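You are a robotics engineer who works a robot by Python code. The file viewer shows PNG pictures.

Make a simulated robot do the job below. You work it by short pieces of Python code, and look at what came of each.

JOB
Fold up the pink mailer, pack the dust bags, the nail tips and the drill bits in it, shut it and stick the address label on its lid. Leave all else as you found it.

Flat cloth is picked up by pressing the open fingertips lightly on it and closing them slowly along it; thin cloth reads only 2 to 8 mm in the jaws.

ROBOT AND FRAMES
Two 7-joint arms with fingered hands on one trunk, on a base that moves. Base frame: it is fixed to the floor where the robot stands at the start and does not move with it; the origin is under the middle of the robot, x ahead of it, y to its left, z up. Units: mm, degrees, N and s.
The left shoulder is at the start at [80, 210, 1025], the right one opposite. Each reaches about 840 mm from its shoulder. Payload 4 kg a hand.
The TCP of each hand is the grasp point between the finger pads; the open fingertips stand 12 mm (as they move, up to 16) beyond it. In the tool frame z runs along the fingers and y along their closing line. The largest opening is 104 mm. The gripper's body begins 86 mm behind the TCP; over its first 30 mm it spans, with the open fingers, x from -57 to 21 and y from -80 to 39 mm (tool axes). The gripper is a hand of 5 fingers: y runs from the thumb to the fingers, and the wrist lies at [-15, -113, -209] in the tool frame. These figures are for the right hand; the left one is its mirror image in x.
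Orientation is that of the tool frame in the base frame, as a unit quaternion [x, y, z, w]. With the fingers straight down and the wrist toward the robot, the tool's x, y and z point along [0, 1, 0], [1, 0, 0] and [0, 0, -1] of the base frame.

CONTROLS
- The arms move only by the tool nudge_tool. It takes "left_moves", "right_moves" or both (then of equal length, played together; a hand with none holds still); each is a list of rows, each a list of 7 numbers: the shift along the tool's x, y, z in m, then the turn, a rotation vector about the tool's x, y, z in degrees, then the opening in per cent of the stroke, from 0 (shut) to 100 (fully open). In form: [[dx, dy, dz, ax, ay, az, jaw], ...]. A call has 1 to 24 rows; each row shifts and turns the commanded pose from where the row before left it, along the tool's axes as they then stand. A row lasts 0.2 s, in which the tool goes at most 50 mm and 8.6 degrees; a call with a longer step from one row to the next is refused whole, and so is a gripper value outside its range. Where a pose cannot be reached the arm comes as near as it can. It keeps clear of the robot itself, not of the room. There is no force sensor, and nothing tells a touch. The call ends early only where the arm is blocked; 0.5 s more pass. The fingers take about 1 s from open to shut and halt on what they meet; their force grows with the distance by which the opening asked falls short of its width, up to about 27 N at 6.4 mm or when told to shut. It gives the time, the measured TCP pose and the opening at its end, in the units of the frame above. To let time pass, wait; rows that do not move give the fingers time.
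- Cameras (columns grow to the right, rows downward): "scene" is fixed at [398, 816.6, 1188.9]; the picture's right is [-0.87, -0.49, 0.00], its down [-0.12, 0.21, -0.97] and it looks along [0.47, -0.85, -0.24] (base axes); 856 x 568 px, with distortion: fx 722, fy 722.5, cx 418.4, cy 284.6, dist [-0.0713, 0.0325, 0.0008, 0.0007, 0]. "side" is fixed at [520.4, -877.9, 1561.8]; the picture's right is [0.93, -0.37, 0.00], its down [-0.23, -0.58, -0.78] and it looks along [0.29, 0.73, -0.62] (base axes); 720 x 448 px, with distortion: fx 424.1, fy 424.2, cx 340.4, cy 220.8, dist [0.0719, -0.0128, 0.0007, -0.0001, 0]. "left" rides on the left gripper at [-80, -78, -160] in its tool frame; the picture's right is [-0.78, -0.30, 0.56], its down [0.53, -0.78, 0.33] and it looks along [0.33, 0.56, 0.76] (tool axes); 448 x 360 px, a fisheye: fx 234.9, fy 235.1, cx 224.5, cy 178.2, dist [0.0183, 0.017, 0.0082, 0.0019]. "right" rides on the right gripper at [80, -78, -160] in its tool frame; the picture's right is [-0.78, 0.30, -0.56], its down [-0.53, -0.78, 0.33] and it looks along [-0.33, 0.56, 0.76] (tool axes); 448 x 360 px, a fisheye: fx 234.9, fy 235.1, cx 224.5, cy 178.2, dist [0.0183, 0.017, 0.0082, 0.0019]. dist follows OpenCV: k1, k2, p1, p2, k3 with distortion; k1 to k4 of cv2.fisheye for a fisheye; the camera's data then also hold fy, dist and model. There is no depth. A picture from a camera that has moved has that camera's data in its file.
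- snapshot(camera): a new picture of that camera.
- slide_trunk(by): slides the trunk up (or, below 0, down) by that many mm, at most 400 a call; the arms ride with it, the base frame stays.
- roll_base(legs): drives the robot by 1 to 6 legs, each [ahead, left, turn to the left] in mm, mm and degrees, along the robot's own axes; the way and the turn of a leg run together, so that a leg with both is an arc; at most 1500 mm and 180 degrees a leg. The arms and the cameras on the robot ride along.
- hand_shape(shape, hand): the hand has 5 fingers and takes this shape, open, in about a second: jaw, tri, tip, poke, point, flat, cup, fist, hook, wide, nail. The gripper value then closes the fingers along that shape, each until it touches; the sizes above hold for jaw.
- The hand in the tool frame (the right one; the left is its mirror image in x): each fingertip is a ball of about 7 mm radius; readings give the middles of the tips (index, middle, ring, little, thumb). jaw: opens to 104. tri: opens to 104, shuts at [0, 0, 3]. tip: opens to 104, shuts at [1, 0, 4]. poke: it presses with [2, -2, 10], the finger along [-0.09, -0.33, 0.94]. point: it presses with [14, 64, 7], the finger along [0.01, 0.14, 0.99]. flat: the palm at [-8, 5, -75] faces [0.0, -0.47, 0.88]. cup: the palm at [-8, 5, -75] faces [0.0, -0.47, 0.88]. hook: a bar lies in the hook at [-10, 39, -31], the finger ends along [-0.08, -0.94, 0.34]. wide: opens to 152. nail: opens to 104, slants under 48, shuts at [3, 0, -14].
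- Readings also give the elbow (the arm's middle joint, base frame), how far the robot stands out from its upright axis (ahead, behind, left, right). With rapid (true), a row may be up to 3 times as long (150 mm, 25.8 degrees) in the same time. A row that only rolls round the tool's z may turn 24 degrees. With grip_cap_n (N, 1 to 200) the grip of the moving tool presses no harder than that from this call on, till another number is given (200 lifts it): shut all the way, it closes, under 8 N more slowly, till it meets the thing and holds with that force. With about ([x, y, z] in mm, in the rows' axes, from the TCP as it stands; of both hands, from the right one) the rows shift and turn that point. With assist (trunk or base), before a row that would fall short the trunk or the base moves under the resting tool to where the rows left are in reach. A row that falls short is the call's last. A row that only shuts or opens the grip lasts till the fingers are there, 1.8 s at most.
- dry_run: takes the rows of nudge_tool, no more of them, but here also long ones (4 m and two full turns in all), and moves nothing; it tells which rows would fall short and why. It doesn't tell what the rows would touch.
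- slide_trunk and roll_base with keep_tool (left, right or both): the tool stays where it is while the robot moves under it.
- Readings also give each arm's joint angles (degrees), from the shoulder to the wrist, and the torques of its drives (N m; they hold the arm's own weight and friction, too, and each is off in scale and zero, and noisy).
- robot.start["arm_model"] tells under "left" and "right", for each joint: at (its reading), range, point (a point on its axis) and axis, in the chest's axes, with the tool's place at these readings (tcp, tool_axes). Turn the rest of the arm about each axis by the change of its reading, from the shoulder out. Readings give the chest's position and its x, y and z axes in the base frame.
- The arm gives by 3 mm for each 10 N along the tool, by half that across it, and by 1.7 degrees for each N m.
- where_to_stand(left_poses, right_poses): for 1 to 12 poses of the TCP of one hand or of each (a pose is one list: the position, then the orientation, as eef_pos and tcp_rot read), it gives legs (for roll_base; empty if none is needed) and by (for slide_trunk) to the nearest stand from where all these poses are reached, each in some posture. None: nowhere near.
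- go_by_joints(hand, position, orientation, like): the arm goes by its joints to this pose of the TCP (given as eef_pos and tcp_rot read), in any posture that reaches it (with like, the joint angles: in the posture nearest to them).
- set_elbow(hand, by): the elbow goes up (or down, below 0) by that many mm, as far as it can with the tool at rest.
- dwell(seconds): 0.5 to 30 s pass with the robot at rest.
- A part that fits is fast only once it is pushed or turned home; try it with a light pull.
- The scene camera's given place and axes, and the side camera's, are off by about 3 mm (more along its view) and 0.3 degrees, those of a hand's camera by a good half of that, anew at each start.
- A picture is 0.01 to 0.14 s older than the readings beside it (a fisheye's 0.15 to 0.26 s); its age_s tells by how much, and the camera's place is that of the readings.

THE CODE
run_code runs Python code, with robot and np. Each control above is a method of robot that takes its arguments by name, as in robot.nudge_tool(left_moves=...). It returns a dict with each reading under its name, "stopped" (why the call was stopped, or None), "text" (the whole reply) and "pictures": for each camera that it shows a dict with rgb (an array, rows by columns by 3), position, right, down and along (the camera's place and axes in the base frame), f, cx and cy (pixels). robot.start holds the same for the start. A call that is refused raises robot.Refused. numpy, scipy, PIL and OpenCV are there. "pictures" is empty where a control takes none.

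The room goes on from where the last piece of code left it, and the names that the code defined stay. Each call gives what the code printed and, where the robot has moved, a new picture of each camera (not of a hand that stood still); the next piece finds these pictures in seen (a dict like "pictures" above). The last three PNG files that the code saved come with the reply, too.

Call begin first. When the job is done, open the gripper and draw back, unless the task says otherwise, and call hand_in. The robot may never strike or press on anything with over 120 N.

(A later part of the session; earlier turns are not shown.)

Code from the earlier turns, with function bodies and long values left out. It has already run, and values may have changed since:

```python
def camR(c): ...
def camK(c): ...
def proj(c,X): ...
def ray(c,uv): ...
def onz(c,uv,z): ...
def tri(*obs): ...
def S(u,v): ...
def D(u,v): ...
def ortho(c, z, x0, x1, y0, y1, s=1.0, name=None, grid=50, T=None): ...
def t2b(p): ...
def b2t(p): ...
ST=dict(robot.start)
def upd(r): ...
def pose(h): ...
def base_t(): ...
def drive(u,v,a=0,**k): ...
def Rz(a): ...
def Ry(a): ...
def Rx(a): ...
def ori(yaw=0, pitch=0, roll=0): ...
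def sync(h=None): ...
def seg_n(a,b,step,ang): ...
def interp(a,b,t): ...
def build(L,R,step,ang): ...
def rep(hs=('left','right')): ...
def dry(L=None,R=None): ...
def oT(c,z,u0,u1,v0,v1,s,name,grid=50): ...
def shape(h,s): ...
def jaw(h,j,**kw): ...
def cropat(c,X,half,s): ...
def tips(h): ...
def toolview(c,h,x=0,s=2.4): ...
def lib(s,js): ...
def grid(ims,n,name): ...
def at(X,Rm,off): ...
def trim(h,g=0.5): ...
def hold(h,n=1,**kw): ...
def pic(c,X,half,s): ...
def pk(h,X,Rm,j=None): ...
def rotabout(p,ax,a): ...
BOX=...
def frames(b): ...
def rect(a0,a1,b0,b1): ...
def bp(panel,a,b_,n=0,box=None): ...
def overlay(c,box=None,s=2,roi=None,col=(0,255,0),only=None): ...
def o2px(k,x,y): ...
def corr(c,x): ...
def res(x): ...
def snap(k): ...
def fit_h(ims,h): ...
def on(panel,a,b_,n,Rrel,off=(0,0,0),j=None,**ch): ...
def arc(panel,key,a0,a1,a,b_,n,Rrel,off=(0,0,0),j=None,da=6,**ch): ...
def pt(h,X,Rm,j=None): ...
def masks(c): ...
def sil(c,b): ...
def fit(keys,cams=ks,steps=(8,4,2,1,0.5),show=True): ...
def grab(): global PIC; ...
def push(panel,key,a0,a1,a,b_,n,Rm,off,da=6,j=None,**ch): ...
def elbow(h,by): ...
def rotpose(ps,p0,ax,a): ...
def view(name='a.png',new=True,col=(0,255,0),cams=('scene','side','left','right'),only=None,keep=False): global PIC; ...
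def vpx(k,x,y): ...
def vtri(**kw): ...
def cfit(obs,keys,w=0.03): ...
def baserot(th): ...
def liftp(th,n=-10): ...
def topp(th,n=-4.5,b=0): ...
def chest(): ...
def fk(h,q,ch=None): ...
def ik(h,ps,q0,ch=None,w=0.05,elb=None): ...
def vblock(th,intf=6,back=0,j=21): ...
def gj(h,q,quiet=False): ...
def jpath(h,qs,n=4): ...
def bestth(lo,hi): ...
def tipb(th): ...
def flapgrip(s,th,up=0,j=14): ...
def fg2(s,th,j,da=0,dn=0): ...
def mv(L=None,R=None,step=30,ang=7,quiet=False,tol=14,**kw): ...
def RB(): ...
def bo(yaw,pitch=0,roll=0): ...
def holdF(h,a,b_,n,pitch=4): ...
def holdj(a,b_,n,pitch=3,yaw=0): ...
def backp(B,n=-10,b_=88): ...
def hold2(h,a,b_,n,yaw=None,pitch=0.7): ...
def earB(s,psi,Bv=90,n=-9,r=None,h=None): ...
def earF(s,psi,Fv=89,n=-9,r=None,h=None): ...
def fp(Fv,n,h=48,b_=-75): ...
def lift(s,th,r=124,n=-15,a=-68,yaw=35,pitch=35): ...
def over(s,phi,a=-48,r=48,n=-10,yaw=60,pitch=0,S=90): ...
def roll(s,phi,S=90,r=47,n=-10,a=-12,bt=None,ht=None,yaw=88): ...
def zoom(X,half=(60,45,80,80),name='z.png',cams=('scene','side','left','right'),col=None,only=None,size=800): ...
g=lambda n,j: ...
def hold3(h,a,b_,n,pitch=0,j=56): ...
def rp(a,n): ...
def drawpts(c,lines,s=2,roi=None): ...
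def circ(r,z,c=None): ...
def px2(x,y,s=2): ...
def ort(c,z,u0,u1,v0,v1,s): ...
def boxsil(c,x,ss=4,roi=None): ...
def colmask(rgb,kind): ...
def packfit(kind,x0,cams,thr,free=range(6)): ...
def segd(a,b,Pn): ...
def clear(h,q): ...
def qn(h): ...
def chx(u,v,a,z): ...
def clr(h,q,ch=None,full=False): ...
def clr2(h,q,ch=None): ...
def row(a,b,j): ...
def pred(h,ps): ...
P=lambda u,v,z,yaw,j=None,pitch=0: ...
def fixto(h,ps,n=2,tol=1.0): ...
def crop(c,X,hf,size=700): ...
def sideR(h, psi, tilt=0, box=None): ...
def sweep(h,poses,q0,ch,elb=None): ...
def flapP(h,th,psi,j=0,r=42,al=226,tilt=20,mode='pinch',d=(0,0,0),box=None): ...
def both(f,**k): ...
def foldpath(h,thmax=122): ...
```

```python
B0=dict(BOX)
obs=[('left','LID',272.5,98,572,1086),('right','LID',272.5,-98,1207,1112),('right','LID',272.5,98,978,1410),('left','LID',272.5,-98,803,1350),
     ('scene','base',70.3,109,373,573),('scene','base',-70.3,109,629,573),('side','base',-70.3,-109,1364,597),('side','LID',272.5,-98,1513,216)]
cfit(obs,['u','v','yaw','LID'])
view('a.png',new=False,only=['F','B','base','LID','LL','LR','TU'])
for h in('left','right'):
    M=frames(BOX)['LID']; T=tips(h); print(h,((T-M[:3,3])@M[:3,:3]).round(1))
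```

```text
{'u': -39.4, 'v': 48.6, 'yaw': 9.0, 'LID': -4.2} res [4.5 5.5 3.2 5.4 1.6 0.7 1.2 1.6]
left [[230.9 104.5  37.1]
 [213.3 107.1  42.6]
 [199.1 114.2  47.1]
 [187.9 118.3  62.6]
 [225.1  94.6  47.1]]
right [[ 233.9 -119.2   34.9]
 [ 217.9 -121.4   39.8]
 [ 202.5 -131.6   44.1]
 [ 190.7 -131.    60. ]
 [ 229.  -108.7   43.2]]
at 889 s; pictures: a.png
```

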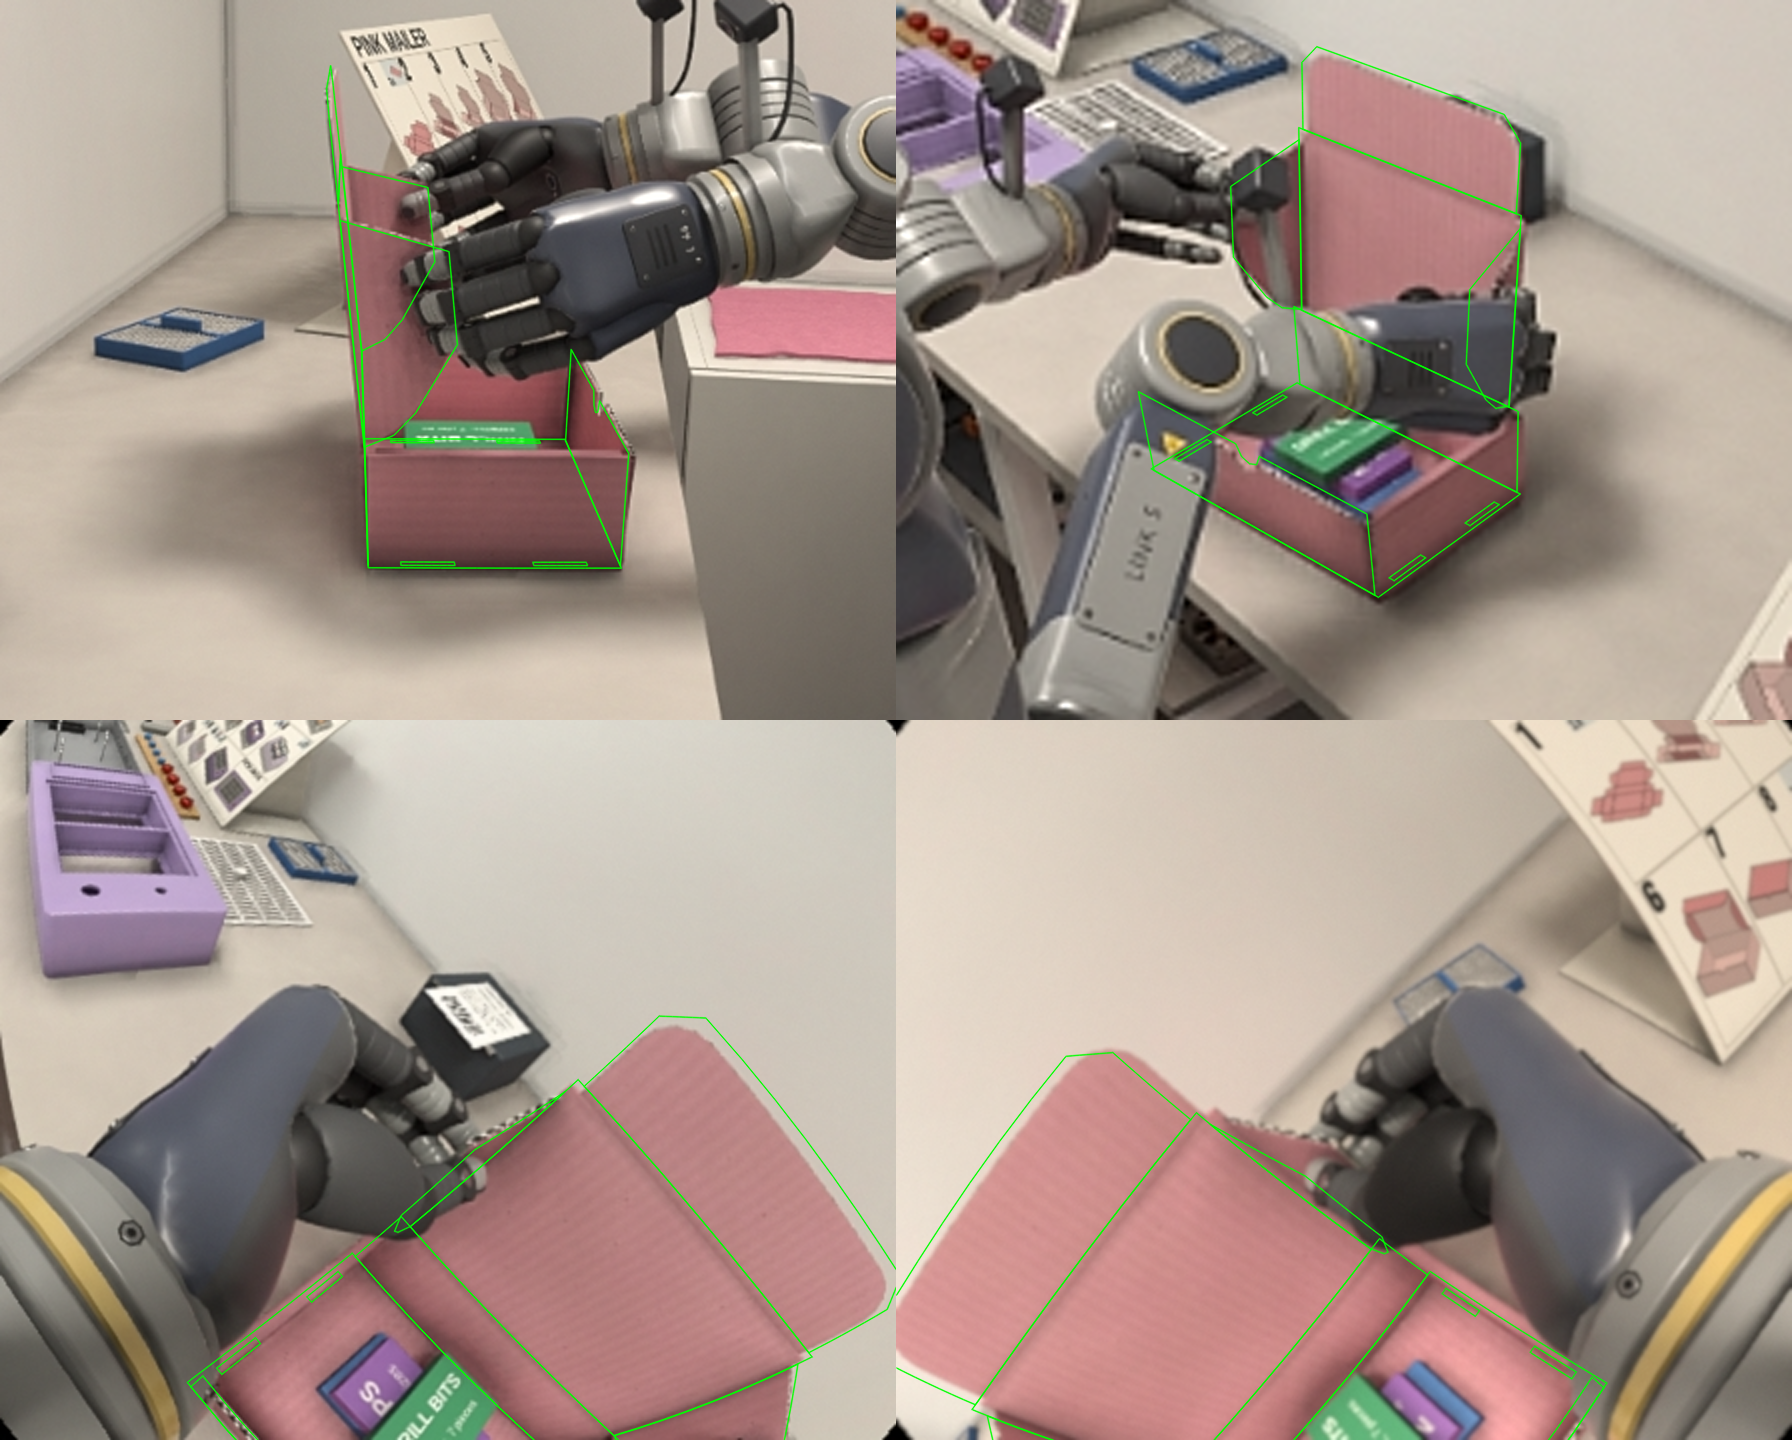

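```python
mv(L=[flapP('left',91,57),flapP('left',95,58)],R=[flapP('right',83,65),flapP('right',95,63)],step=5,ang=3)
mv(L=[flapP('left',96,58,j,r=40,mode='push') for j in(5,10,15,20,25)],R=[flapP('right',96,61,j,r=40,mode='push') for j in(5,10,15,20,25)],step=6,ang=3)
BOX.update(LL=96,LR=96)
view('a.png',only=['F','B','base','LID','LL','LR','TU'])
def lidtips():
  for h in('left','right'):
    M=frames(BOX)['LID']; T=tips(h); print(h,((T-M[:3,3])@M[:3,:3]).round(1).tolist())
lidtips()
```

```text
left pos [ -16.6  154.6 1025.3] err [0.7 3.3 1.7] rot [-0.1 -0.2  0.7] open 0.1 q [ 32.   4. -54. 107. -38. -46. 118.] elb [-517.  190.  963.]
right pos [  14.6  -45.8 1026.9] err [ 1.5 -3.7  3.3] rot [-0.2 -0.4 -1.5] open 1.5 q [ 22.   9. -55. 104. -50. -60. 134.] elb [-411. -269.  966.]
left pos [ -25.7  139.4 1025.4] err [ 1.2 -1.8  1.5] rot [-0.3 -0.1 -0.1] open 29.1 q [ 31.   2. -54. 108. -40. -46. 119.] elb [-525.  186.  964.]
right pos [   0.6  -34.5 1025.1] err [-1.   0.3  1.2] rot [ 0.2  0.2 -0.2] open 31.7 q [ 22.   7. -55. 106. -49. -57. 131.] elb [-426. -265.  965.]
left [[233.8, 106.4, 39.2], [216.3, 106.3, 41.8], [200.9, 109.6, 50.2], [190.4, 119.2, 60.9], [224.7, 68.2, 64.1]]
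right [[233.4, -108.2, 40.4], [215.6, -107.9, 44.4], [199.9, -110.0, 52.5], [189.1, -119.4, 64.4], [224.6, -68.4, 64.1]]
at 891 s; pictures: scene, right, left, side, a.png
```

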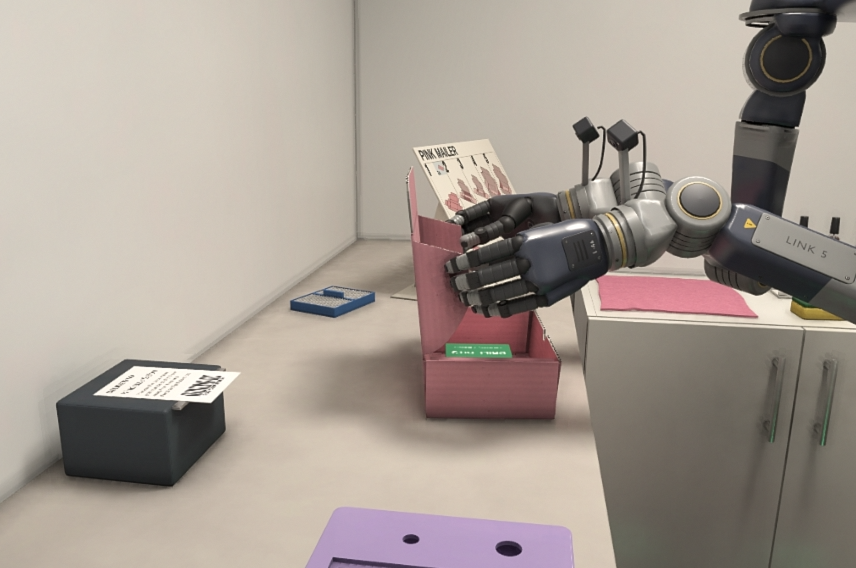

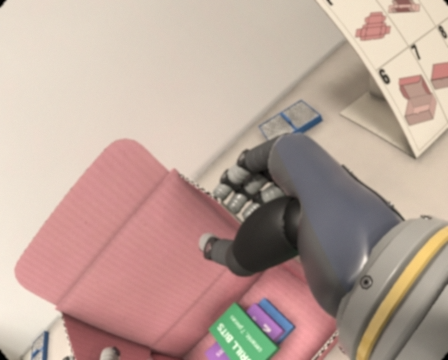

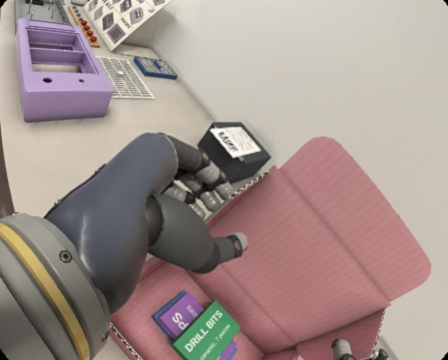

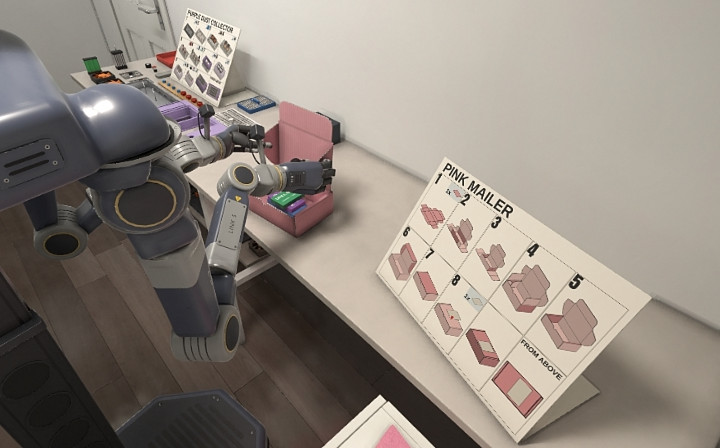

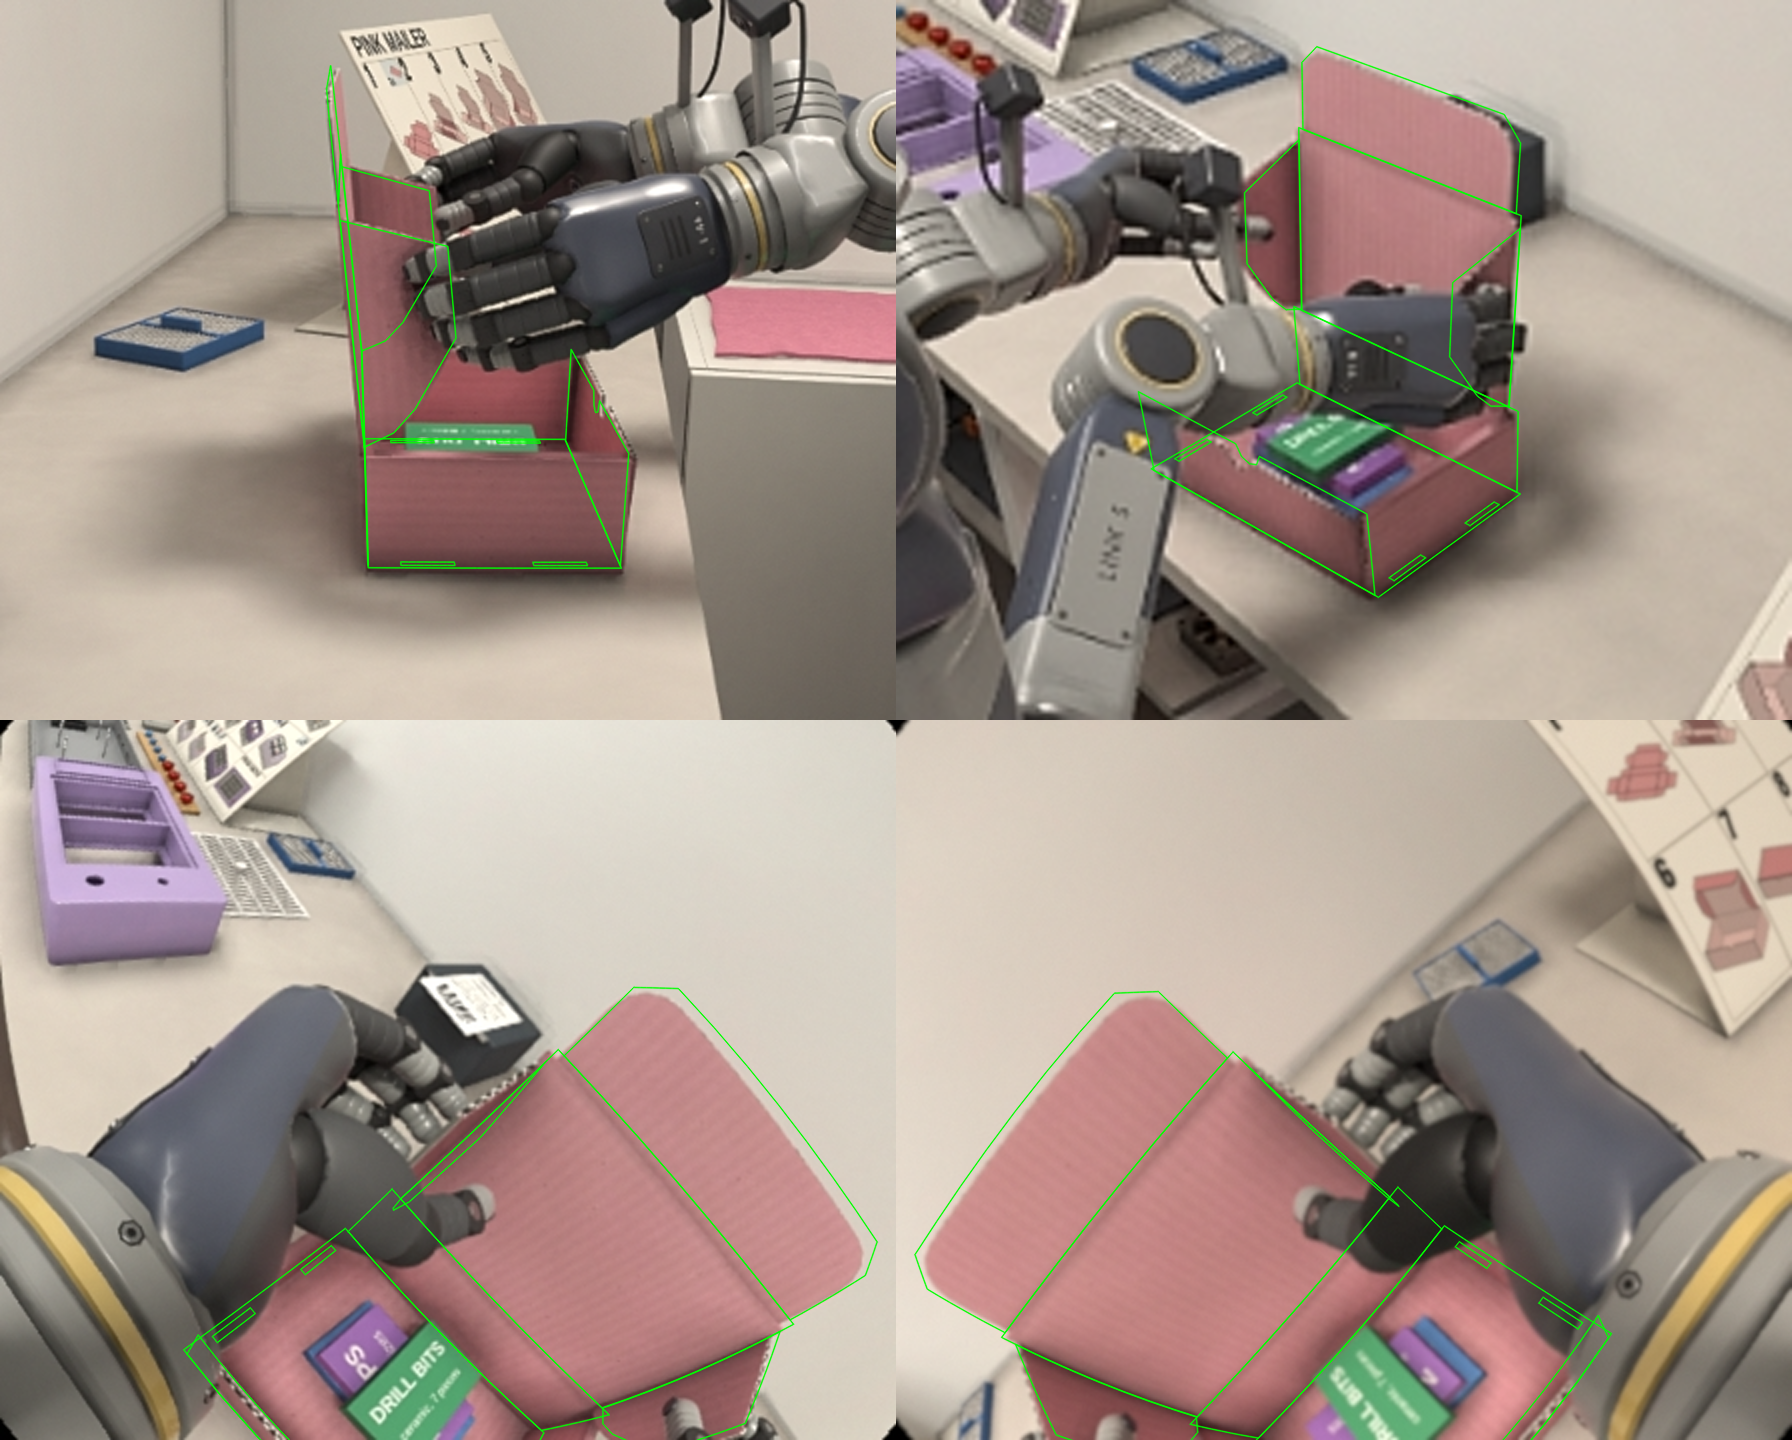

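```python
BOX['v']=49.5
mv(L=[flapP('left',th,psi,25,r=40,mode='push') for th,psi in((105,56),(115,54),(124,52))],R=[flapP('right',th,psi,25,r=40,mode='push') for th,psi in((105,58),(115,55),(124,52))],step=4,ang=3)
BOX.update(LL=120,LR=120)
view('a.png',only=['F','B','base','LID','LL','LR','TU'])
lidtips()
```

```text
left pos [ -23.5  123.1 1026.8] err [-0.2 -1.3  3.1] rot [-0.3 -0.3 -0.1] open 25.3 q [ 32.   2. -54. 108. -31. -41. 111.] elb [-525.  181.  964.]
right pos [  -1.   -16.5 1025.1] err [0.  0.4 1.4] rot [ 0.2  0.1 -0.3] open 27.0 q [ 26.   5. -54. 107. -39. -47. 120.] elb [-434. -263.  968.]
left [[233.8, 82.6, 39.4], [217.7, 86.1, 42.6], [202.5, 91.9, 48.5], [192.1, 102.6, 58.1], [225.8, 51.9, 66.7]]
right [[232.1, -83.0, 39.3], [216.0, -86.0, 42.2], [200.4, -92.4, 48.0], [189.7, -103.7, 58.3], [224.4, -52.7, 66.0]]
at 893 s; pictures: scene, right, left, side, a.png
```

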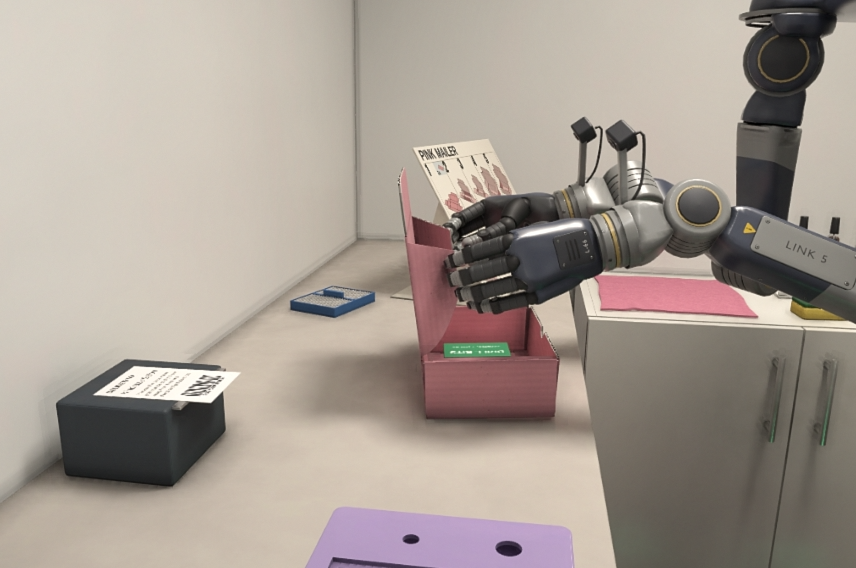

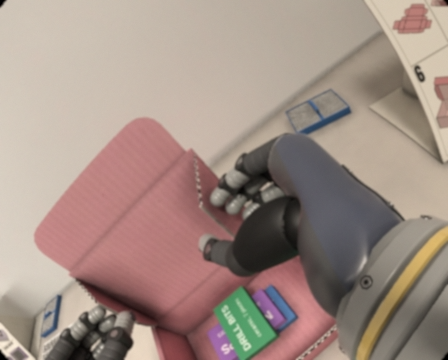

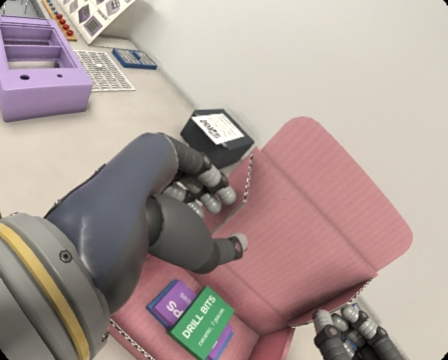

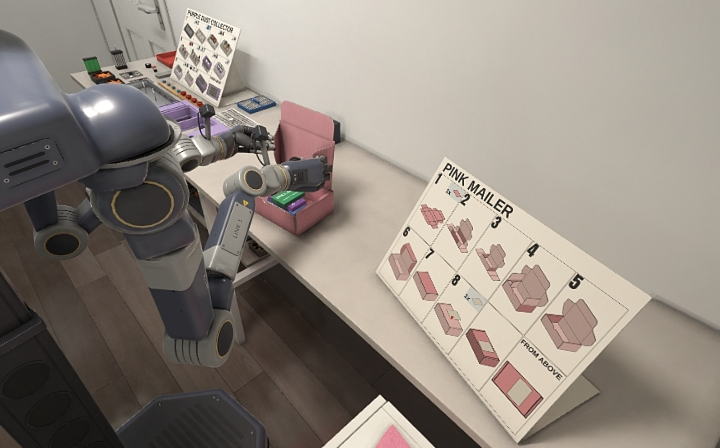

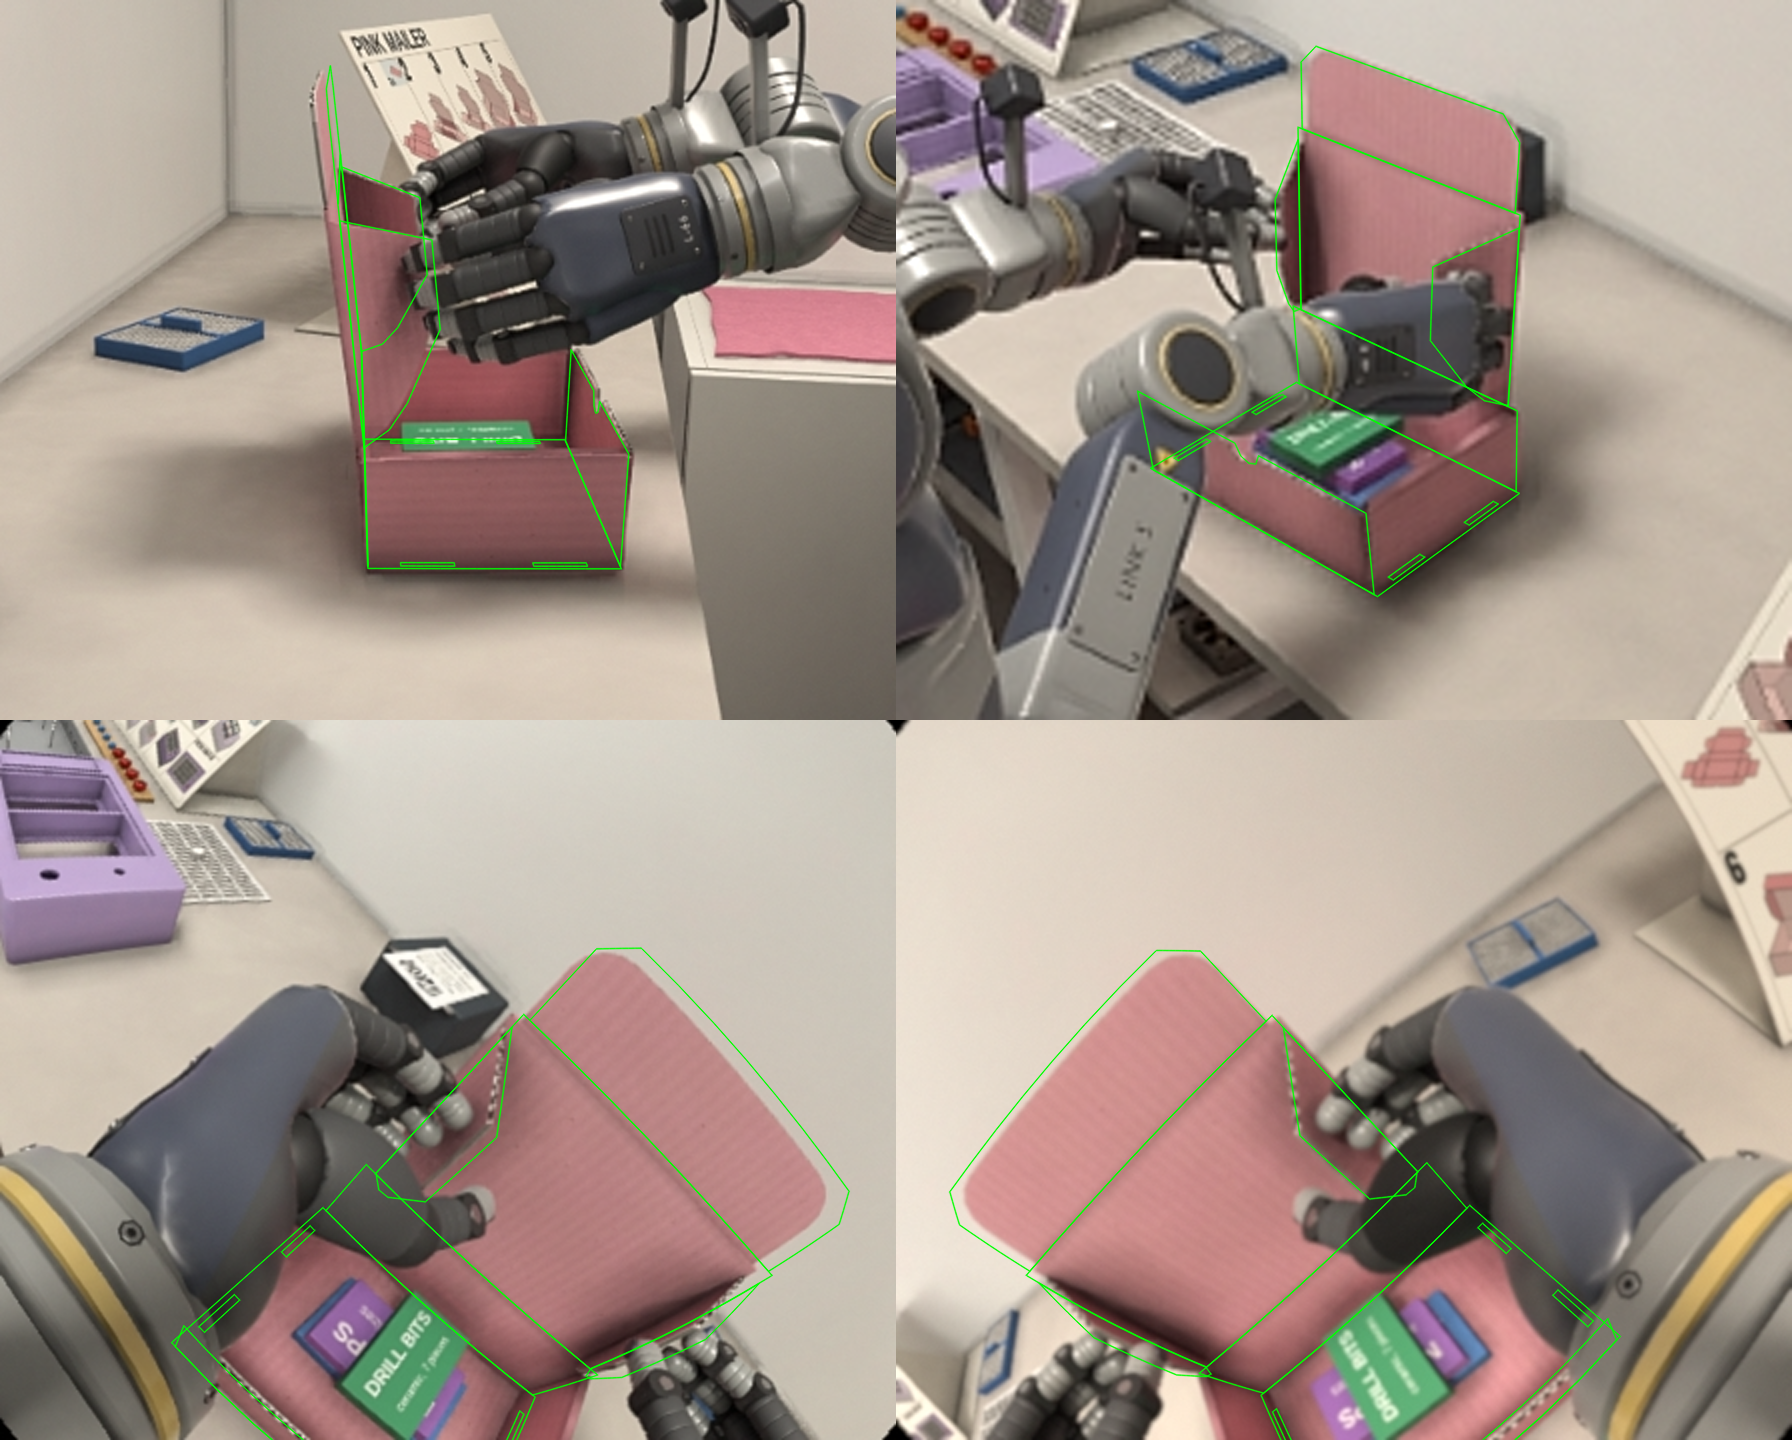

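```python
mv(**both(lambda h:[flapP(h,th,52,25,r=41,mode='push') for th in(110,95,80,68)]),step=5,ang=3)
BOX.update(LL=82,LR=82,LID=-3)
view('a.png',only=['F','B','base','LID','LL','LR','TU'])
lidtips()
```

```text
left pos [ -24.4  161.4 1024.3] err [ 0.8 -1.9  1. ] rot [-0.2 -0.3 -0.2] open 24.3 q [ 36.   0. -49. 109. -20. -37.  97.] elb [-534.  175.  965.]
right pos [   8.8  -55.2 1024.6] err [-0.4 -0.8  1.3] rot [ 0.1  0.2 -0.3] open 26.5 q [ 31.   1. -49. 109. -29. -41. 107.] elb [-458. -252.  962.]
left [[232.5, 119.4, 31.6], [216.6, 124.1, 35.5], [201.5, 129.9, 41.8], [191.3, 140.7, 51.6], [225.1, 89.9, 59.5]]
right [[233.0, -122.8, 33.2], [216.7, -125.8, 36.9], [201.2, -132.2, 43.0], [190.8, -143.5, 53.6], [225.6, -92.5, 60.4]]
at 896 s; pictures: scene, right, left, side, a.png
```

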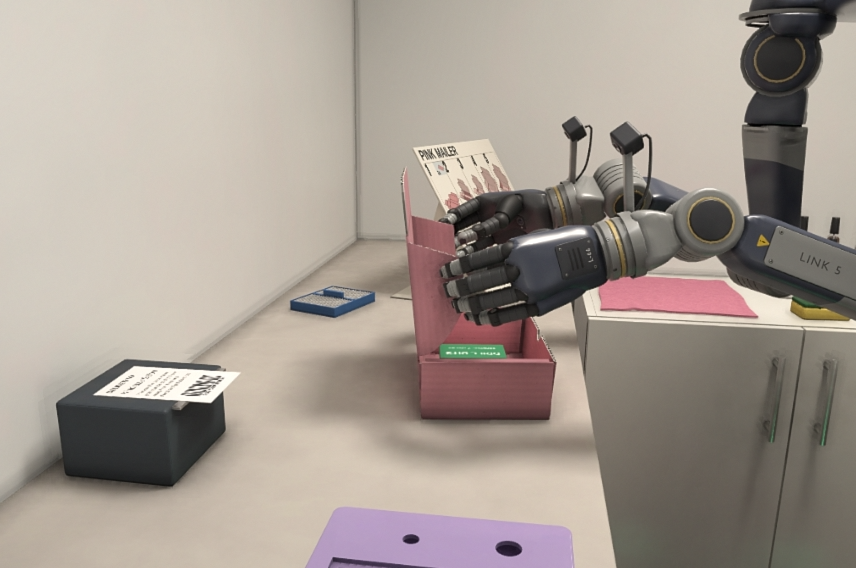

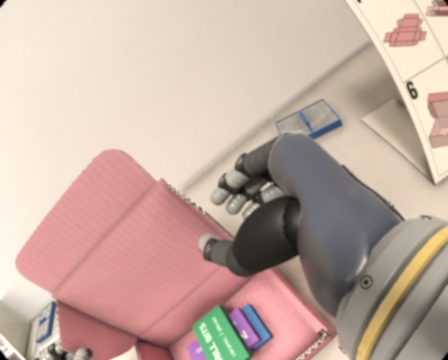

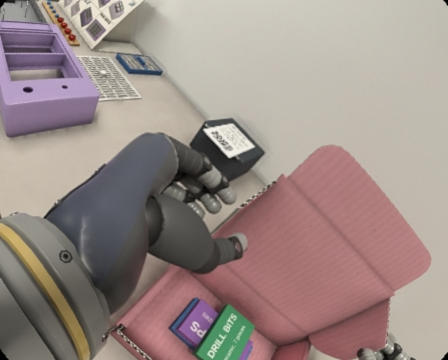

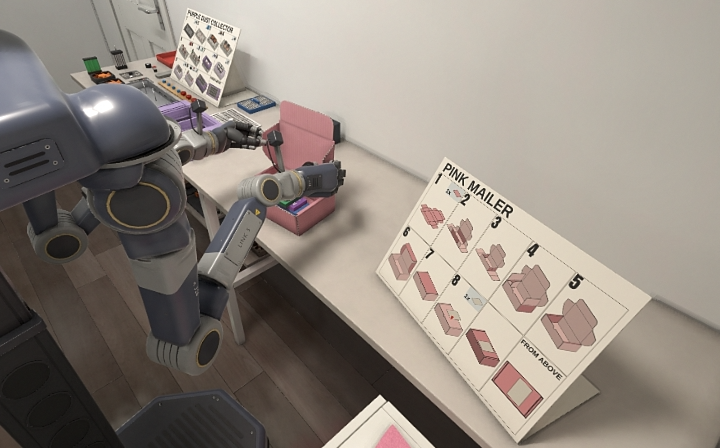

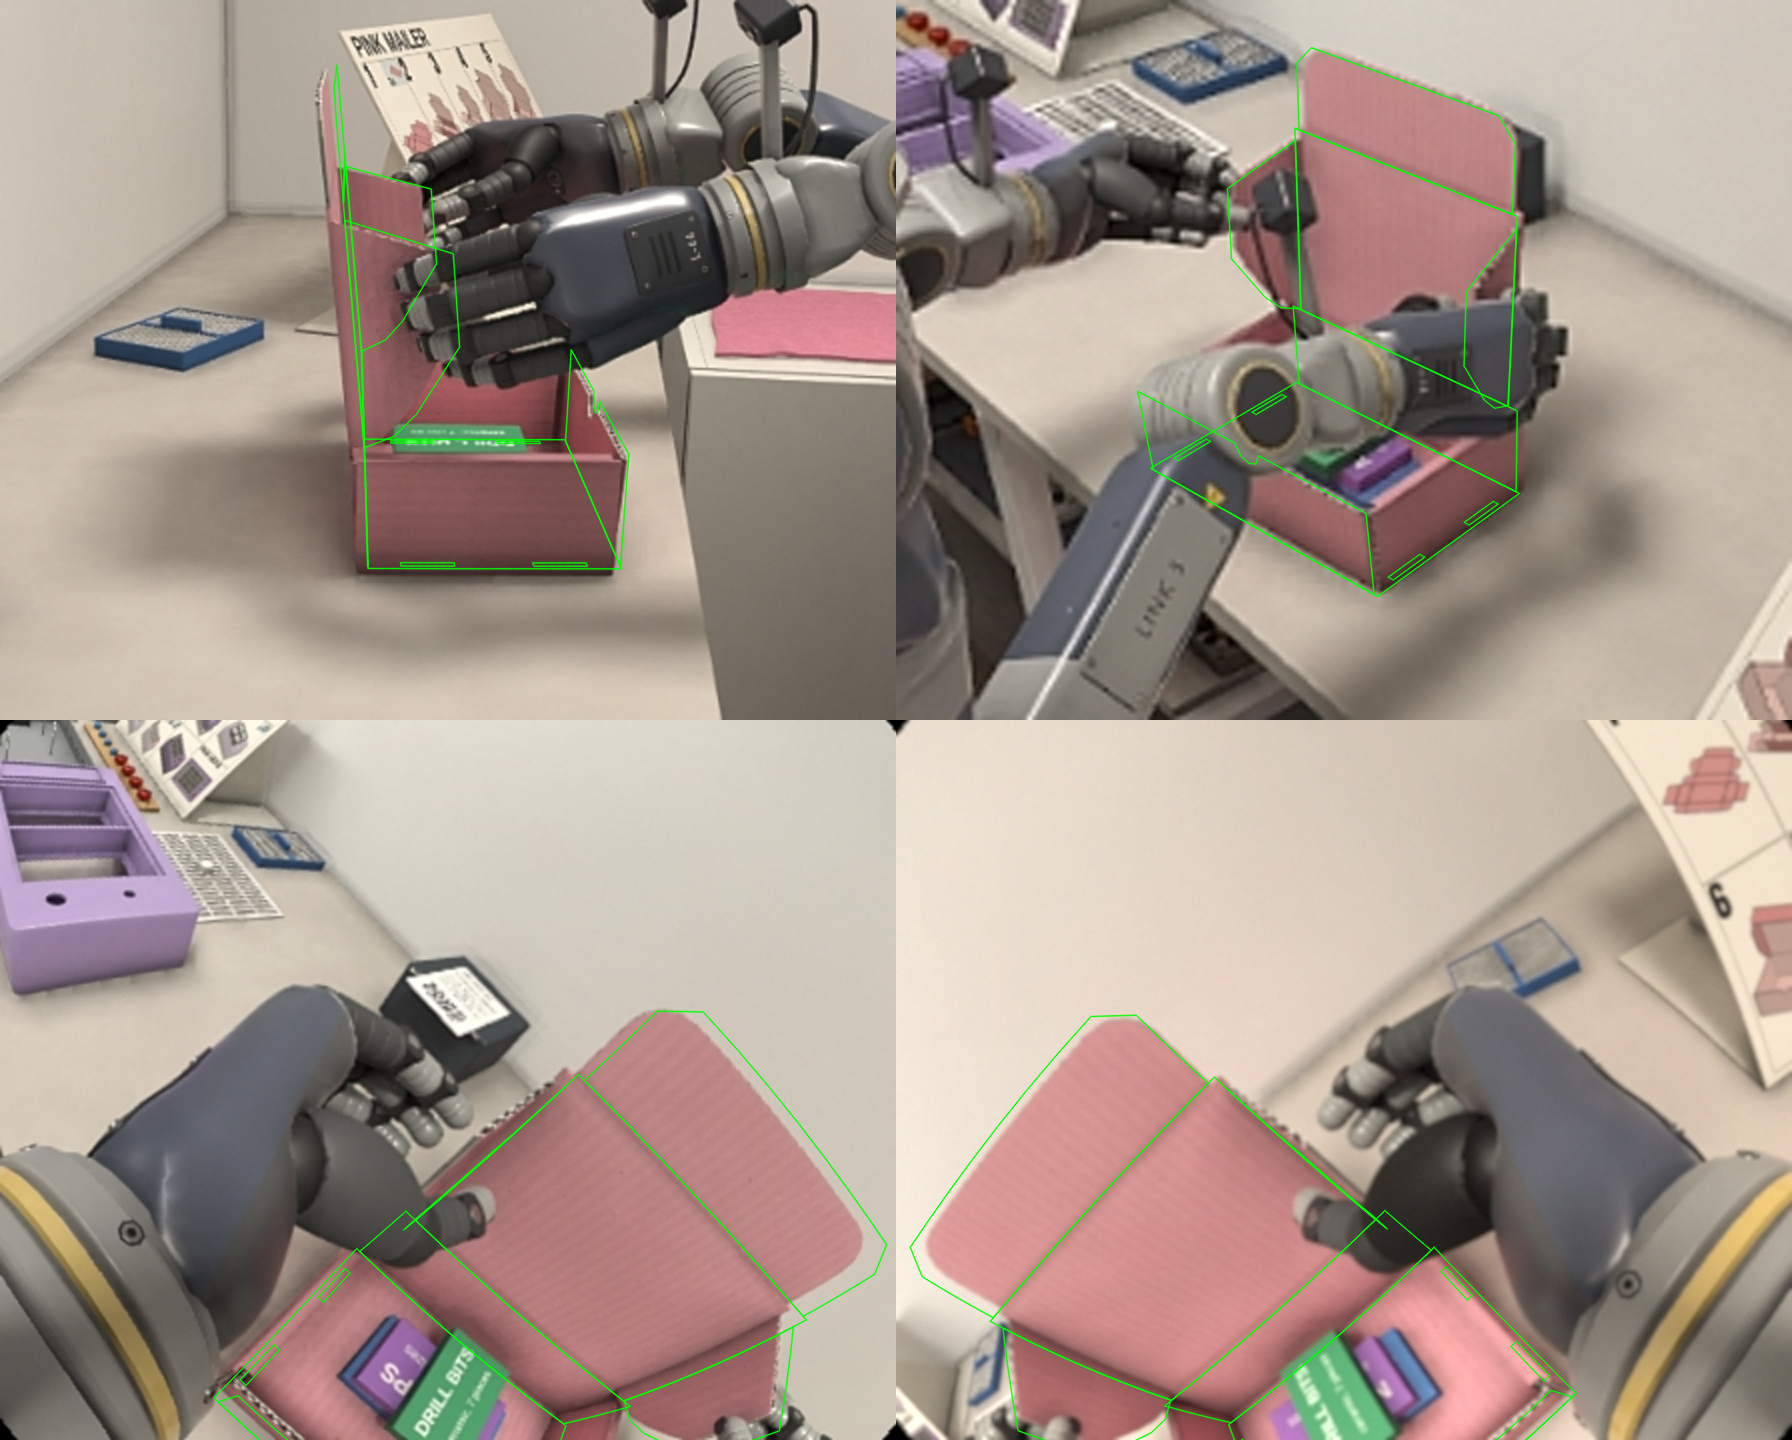

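```python
mv(**both(lambda h:[flapP(h,68,52,25,r=41,mode='push',d=(-40,10,5)),flapP(h,68,40,25,r=41,mode='push',d=(-110,50,40))]),step=20,ang=5)
grab()
BOX.update(u=-34,v=52,LID=-4)
fit(['u','v','yaw','LID','TU','LL','LR'],steps=(4,2,1,0.5))
view('a.png',new=False,only=['F','B','base','LID','LL','LR','TU'])
```

```text
left pos [-145.7  195.9 1063.4] err [ 0.7 -2.7  0.7] rot [-0.3  0.2 -0. ] open 24.3 q [ 29. -18.  -9. 130.  40. -51.  37.] elb [-602.  104.  985.]
right pos [ -97.8 -124.  1064.5] err [-2.4  1.3  1.8] rot [ 0.1  0.2 -0.6] open 26.3 q [ 21. -22. -10. 133.  28. -44.  46.] elb [-570. -223.  994.]
{'u': -34.0, 'v': 54.4, 'yaw': 8.4, 'LID': -4.0, 'TU': 5.0, 'LL': 84.0, 'LR': 87.0}
at 898 s; pictures: scene, right, left, side, a.png
```

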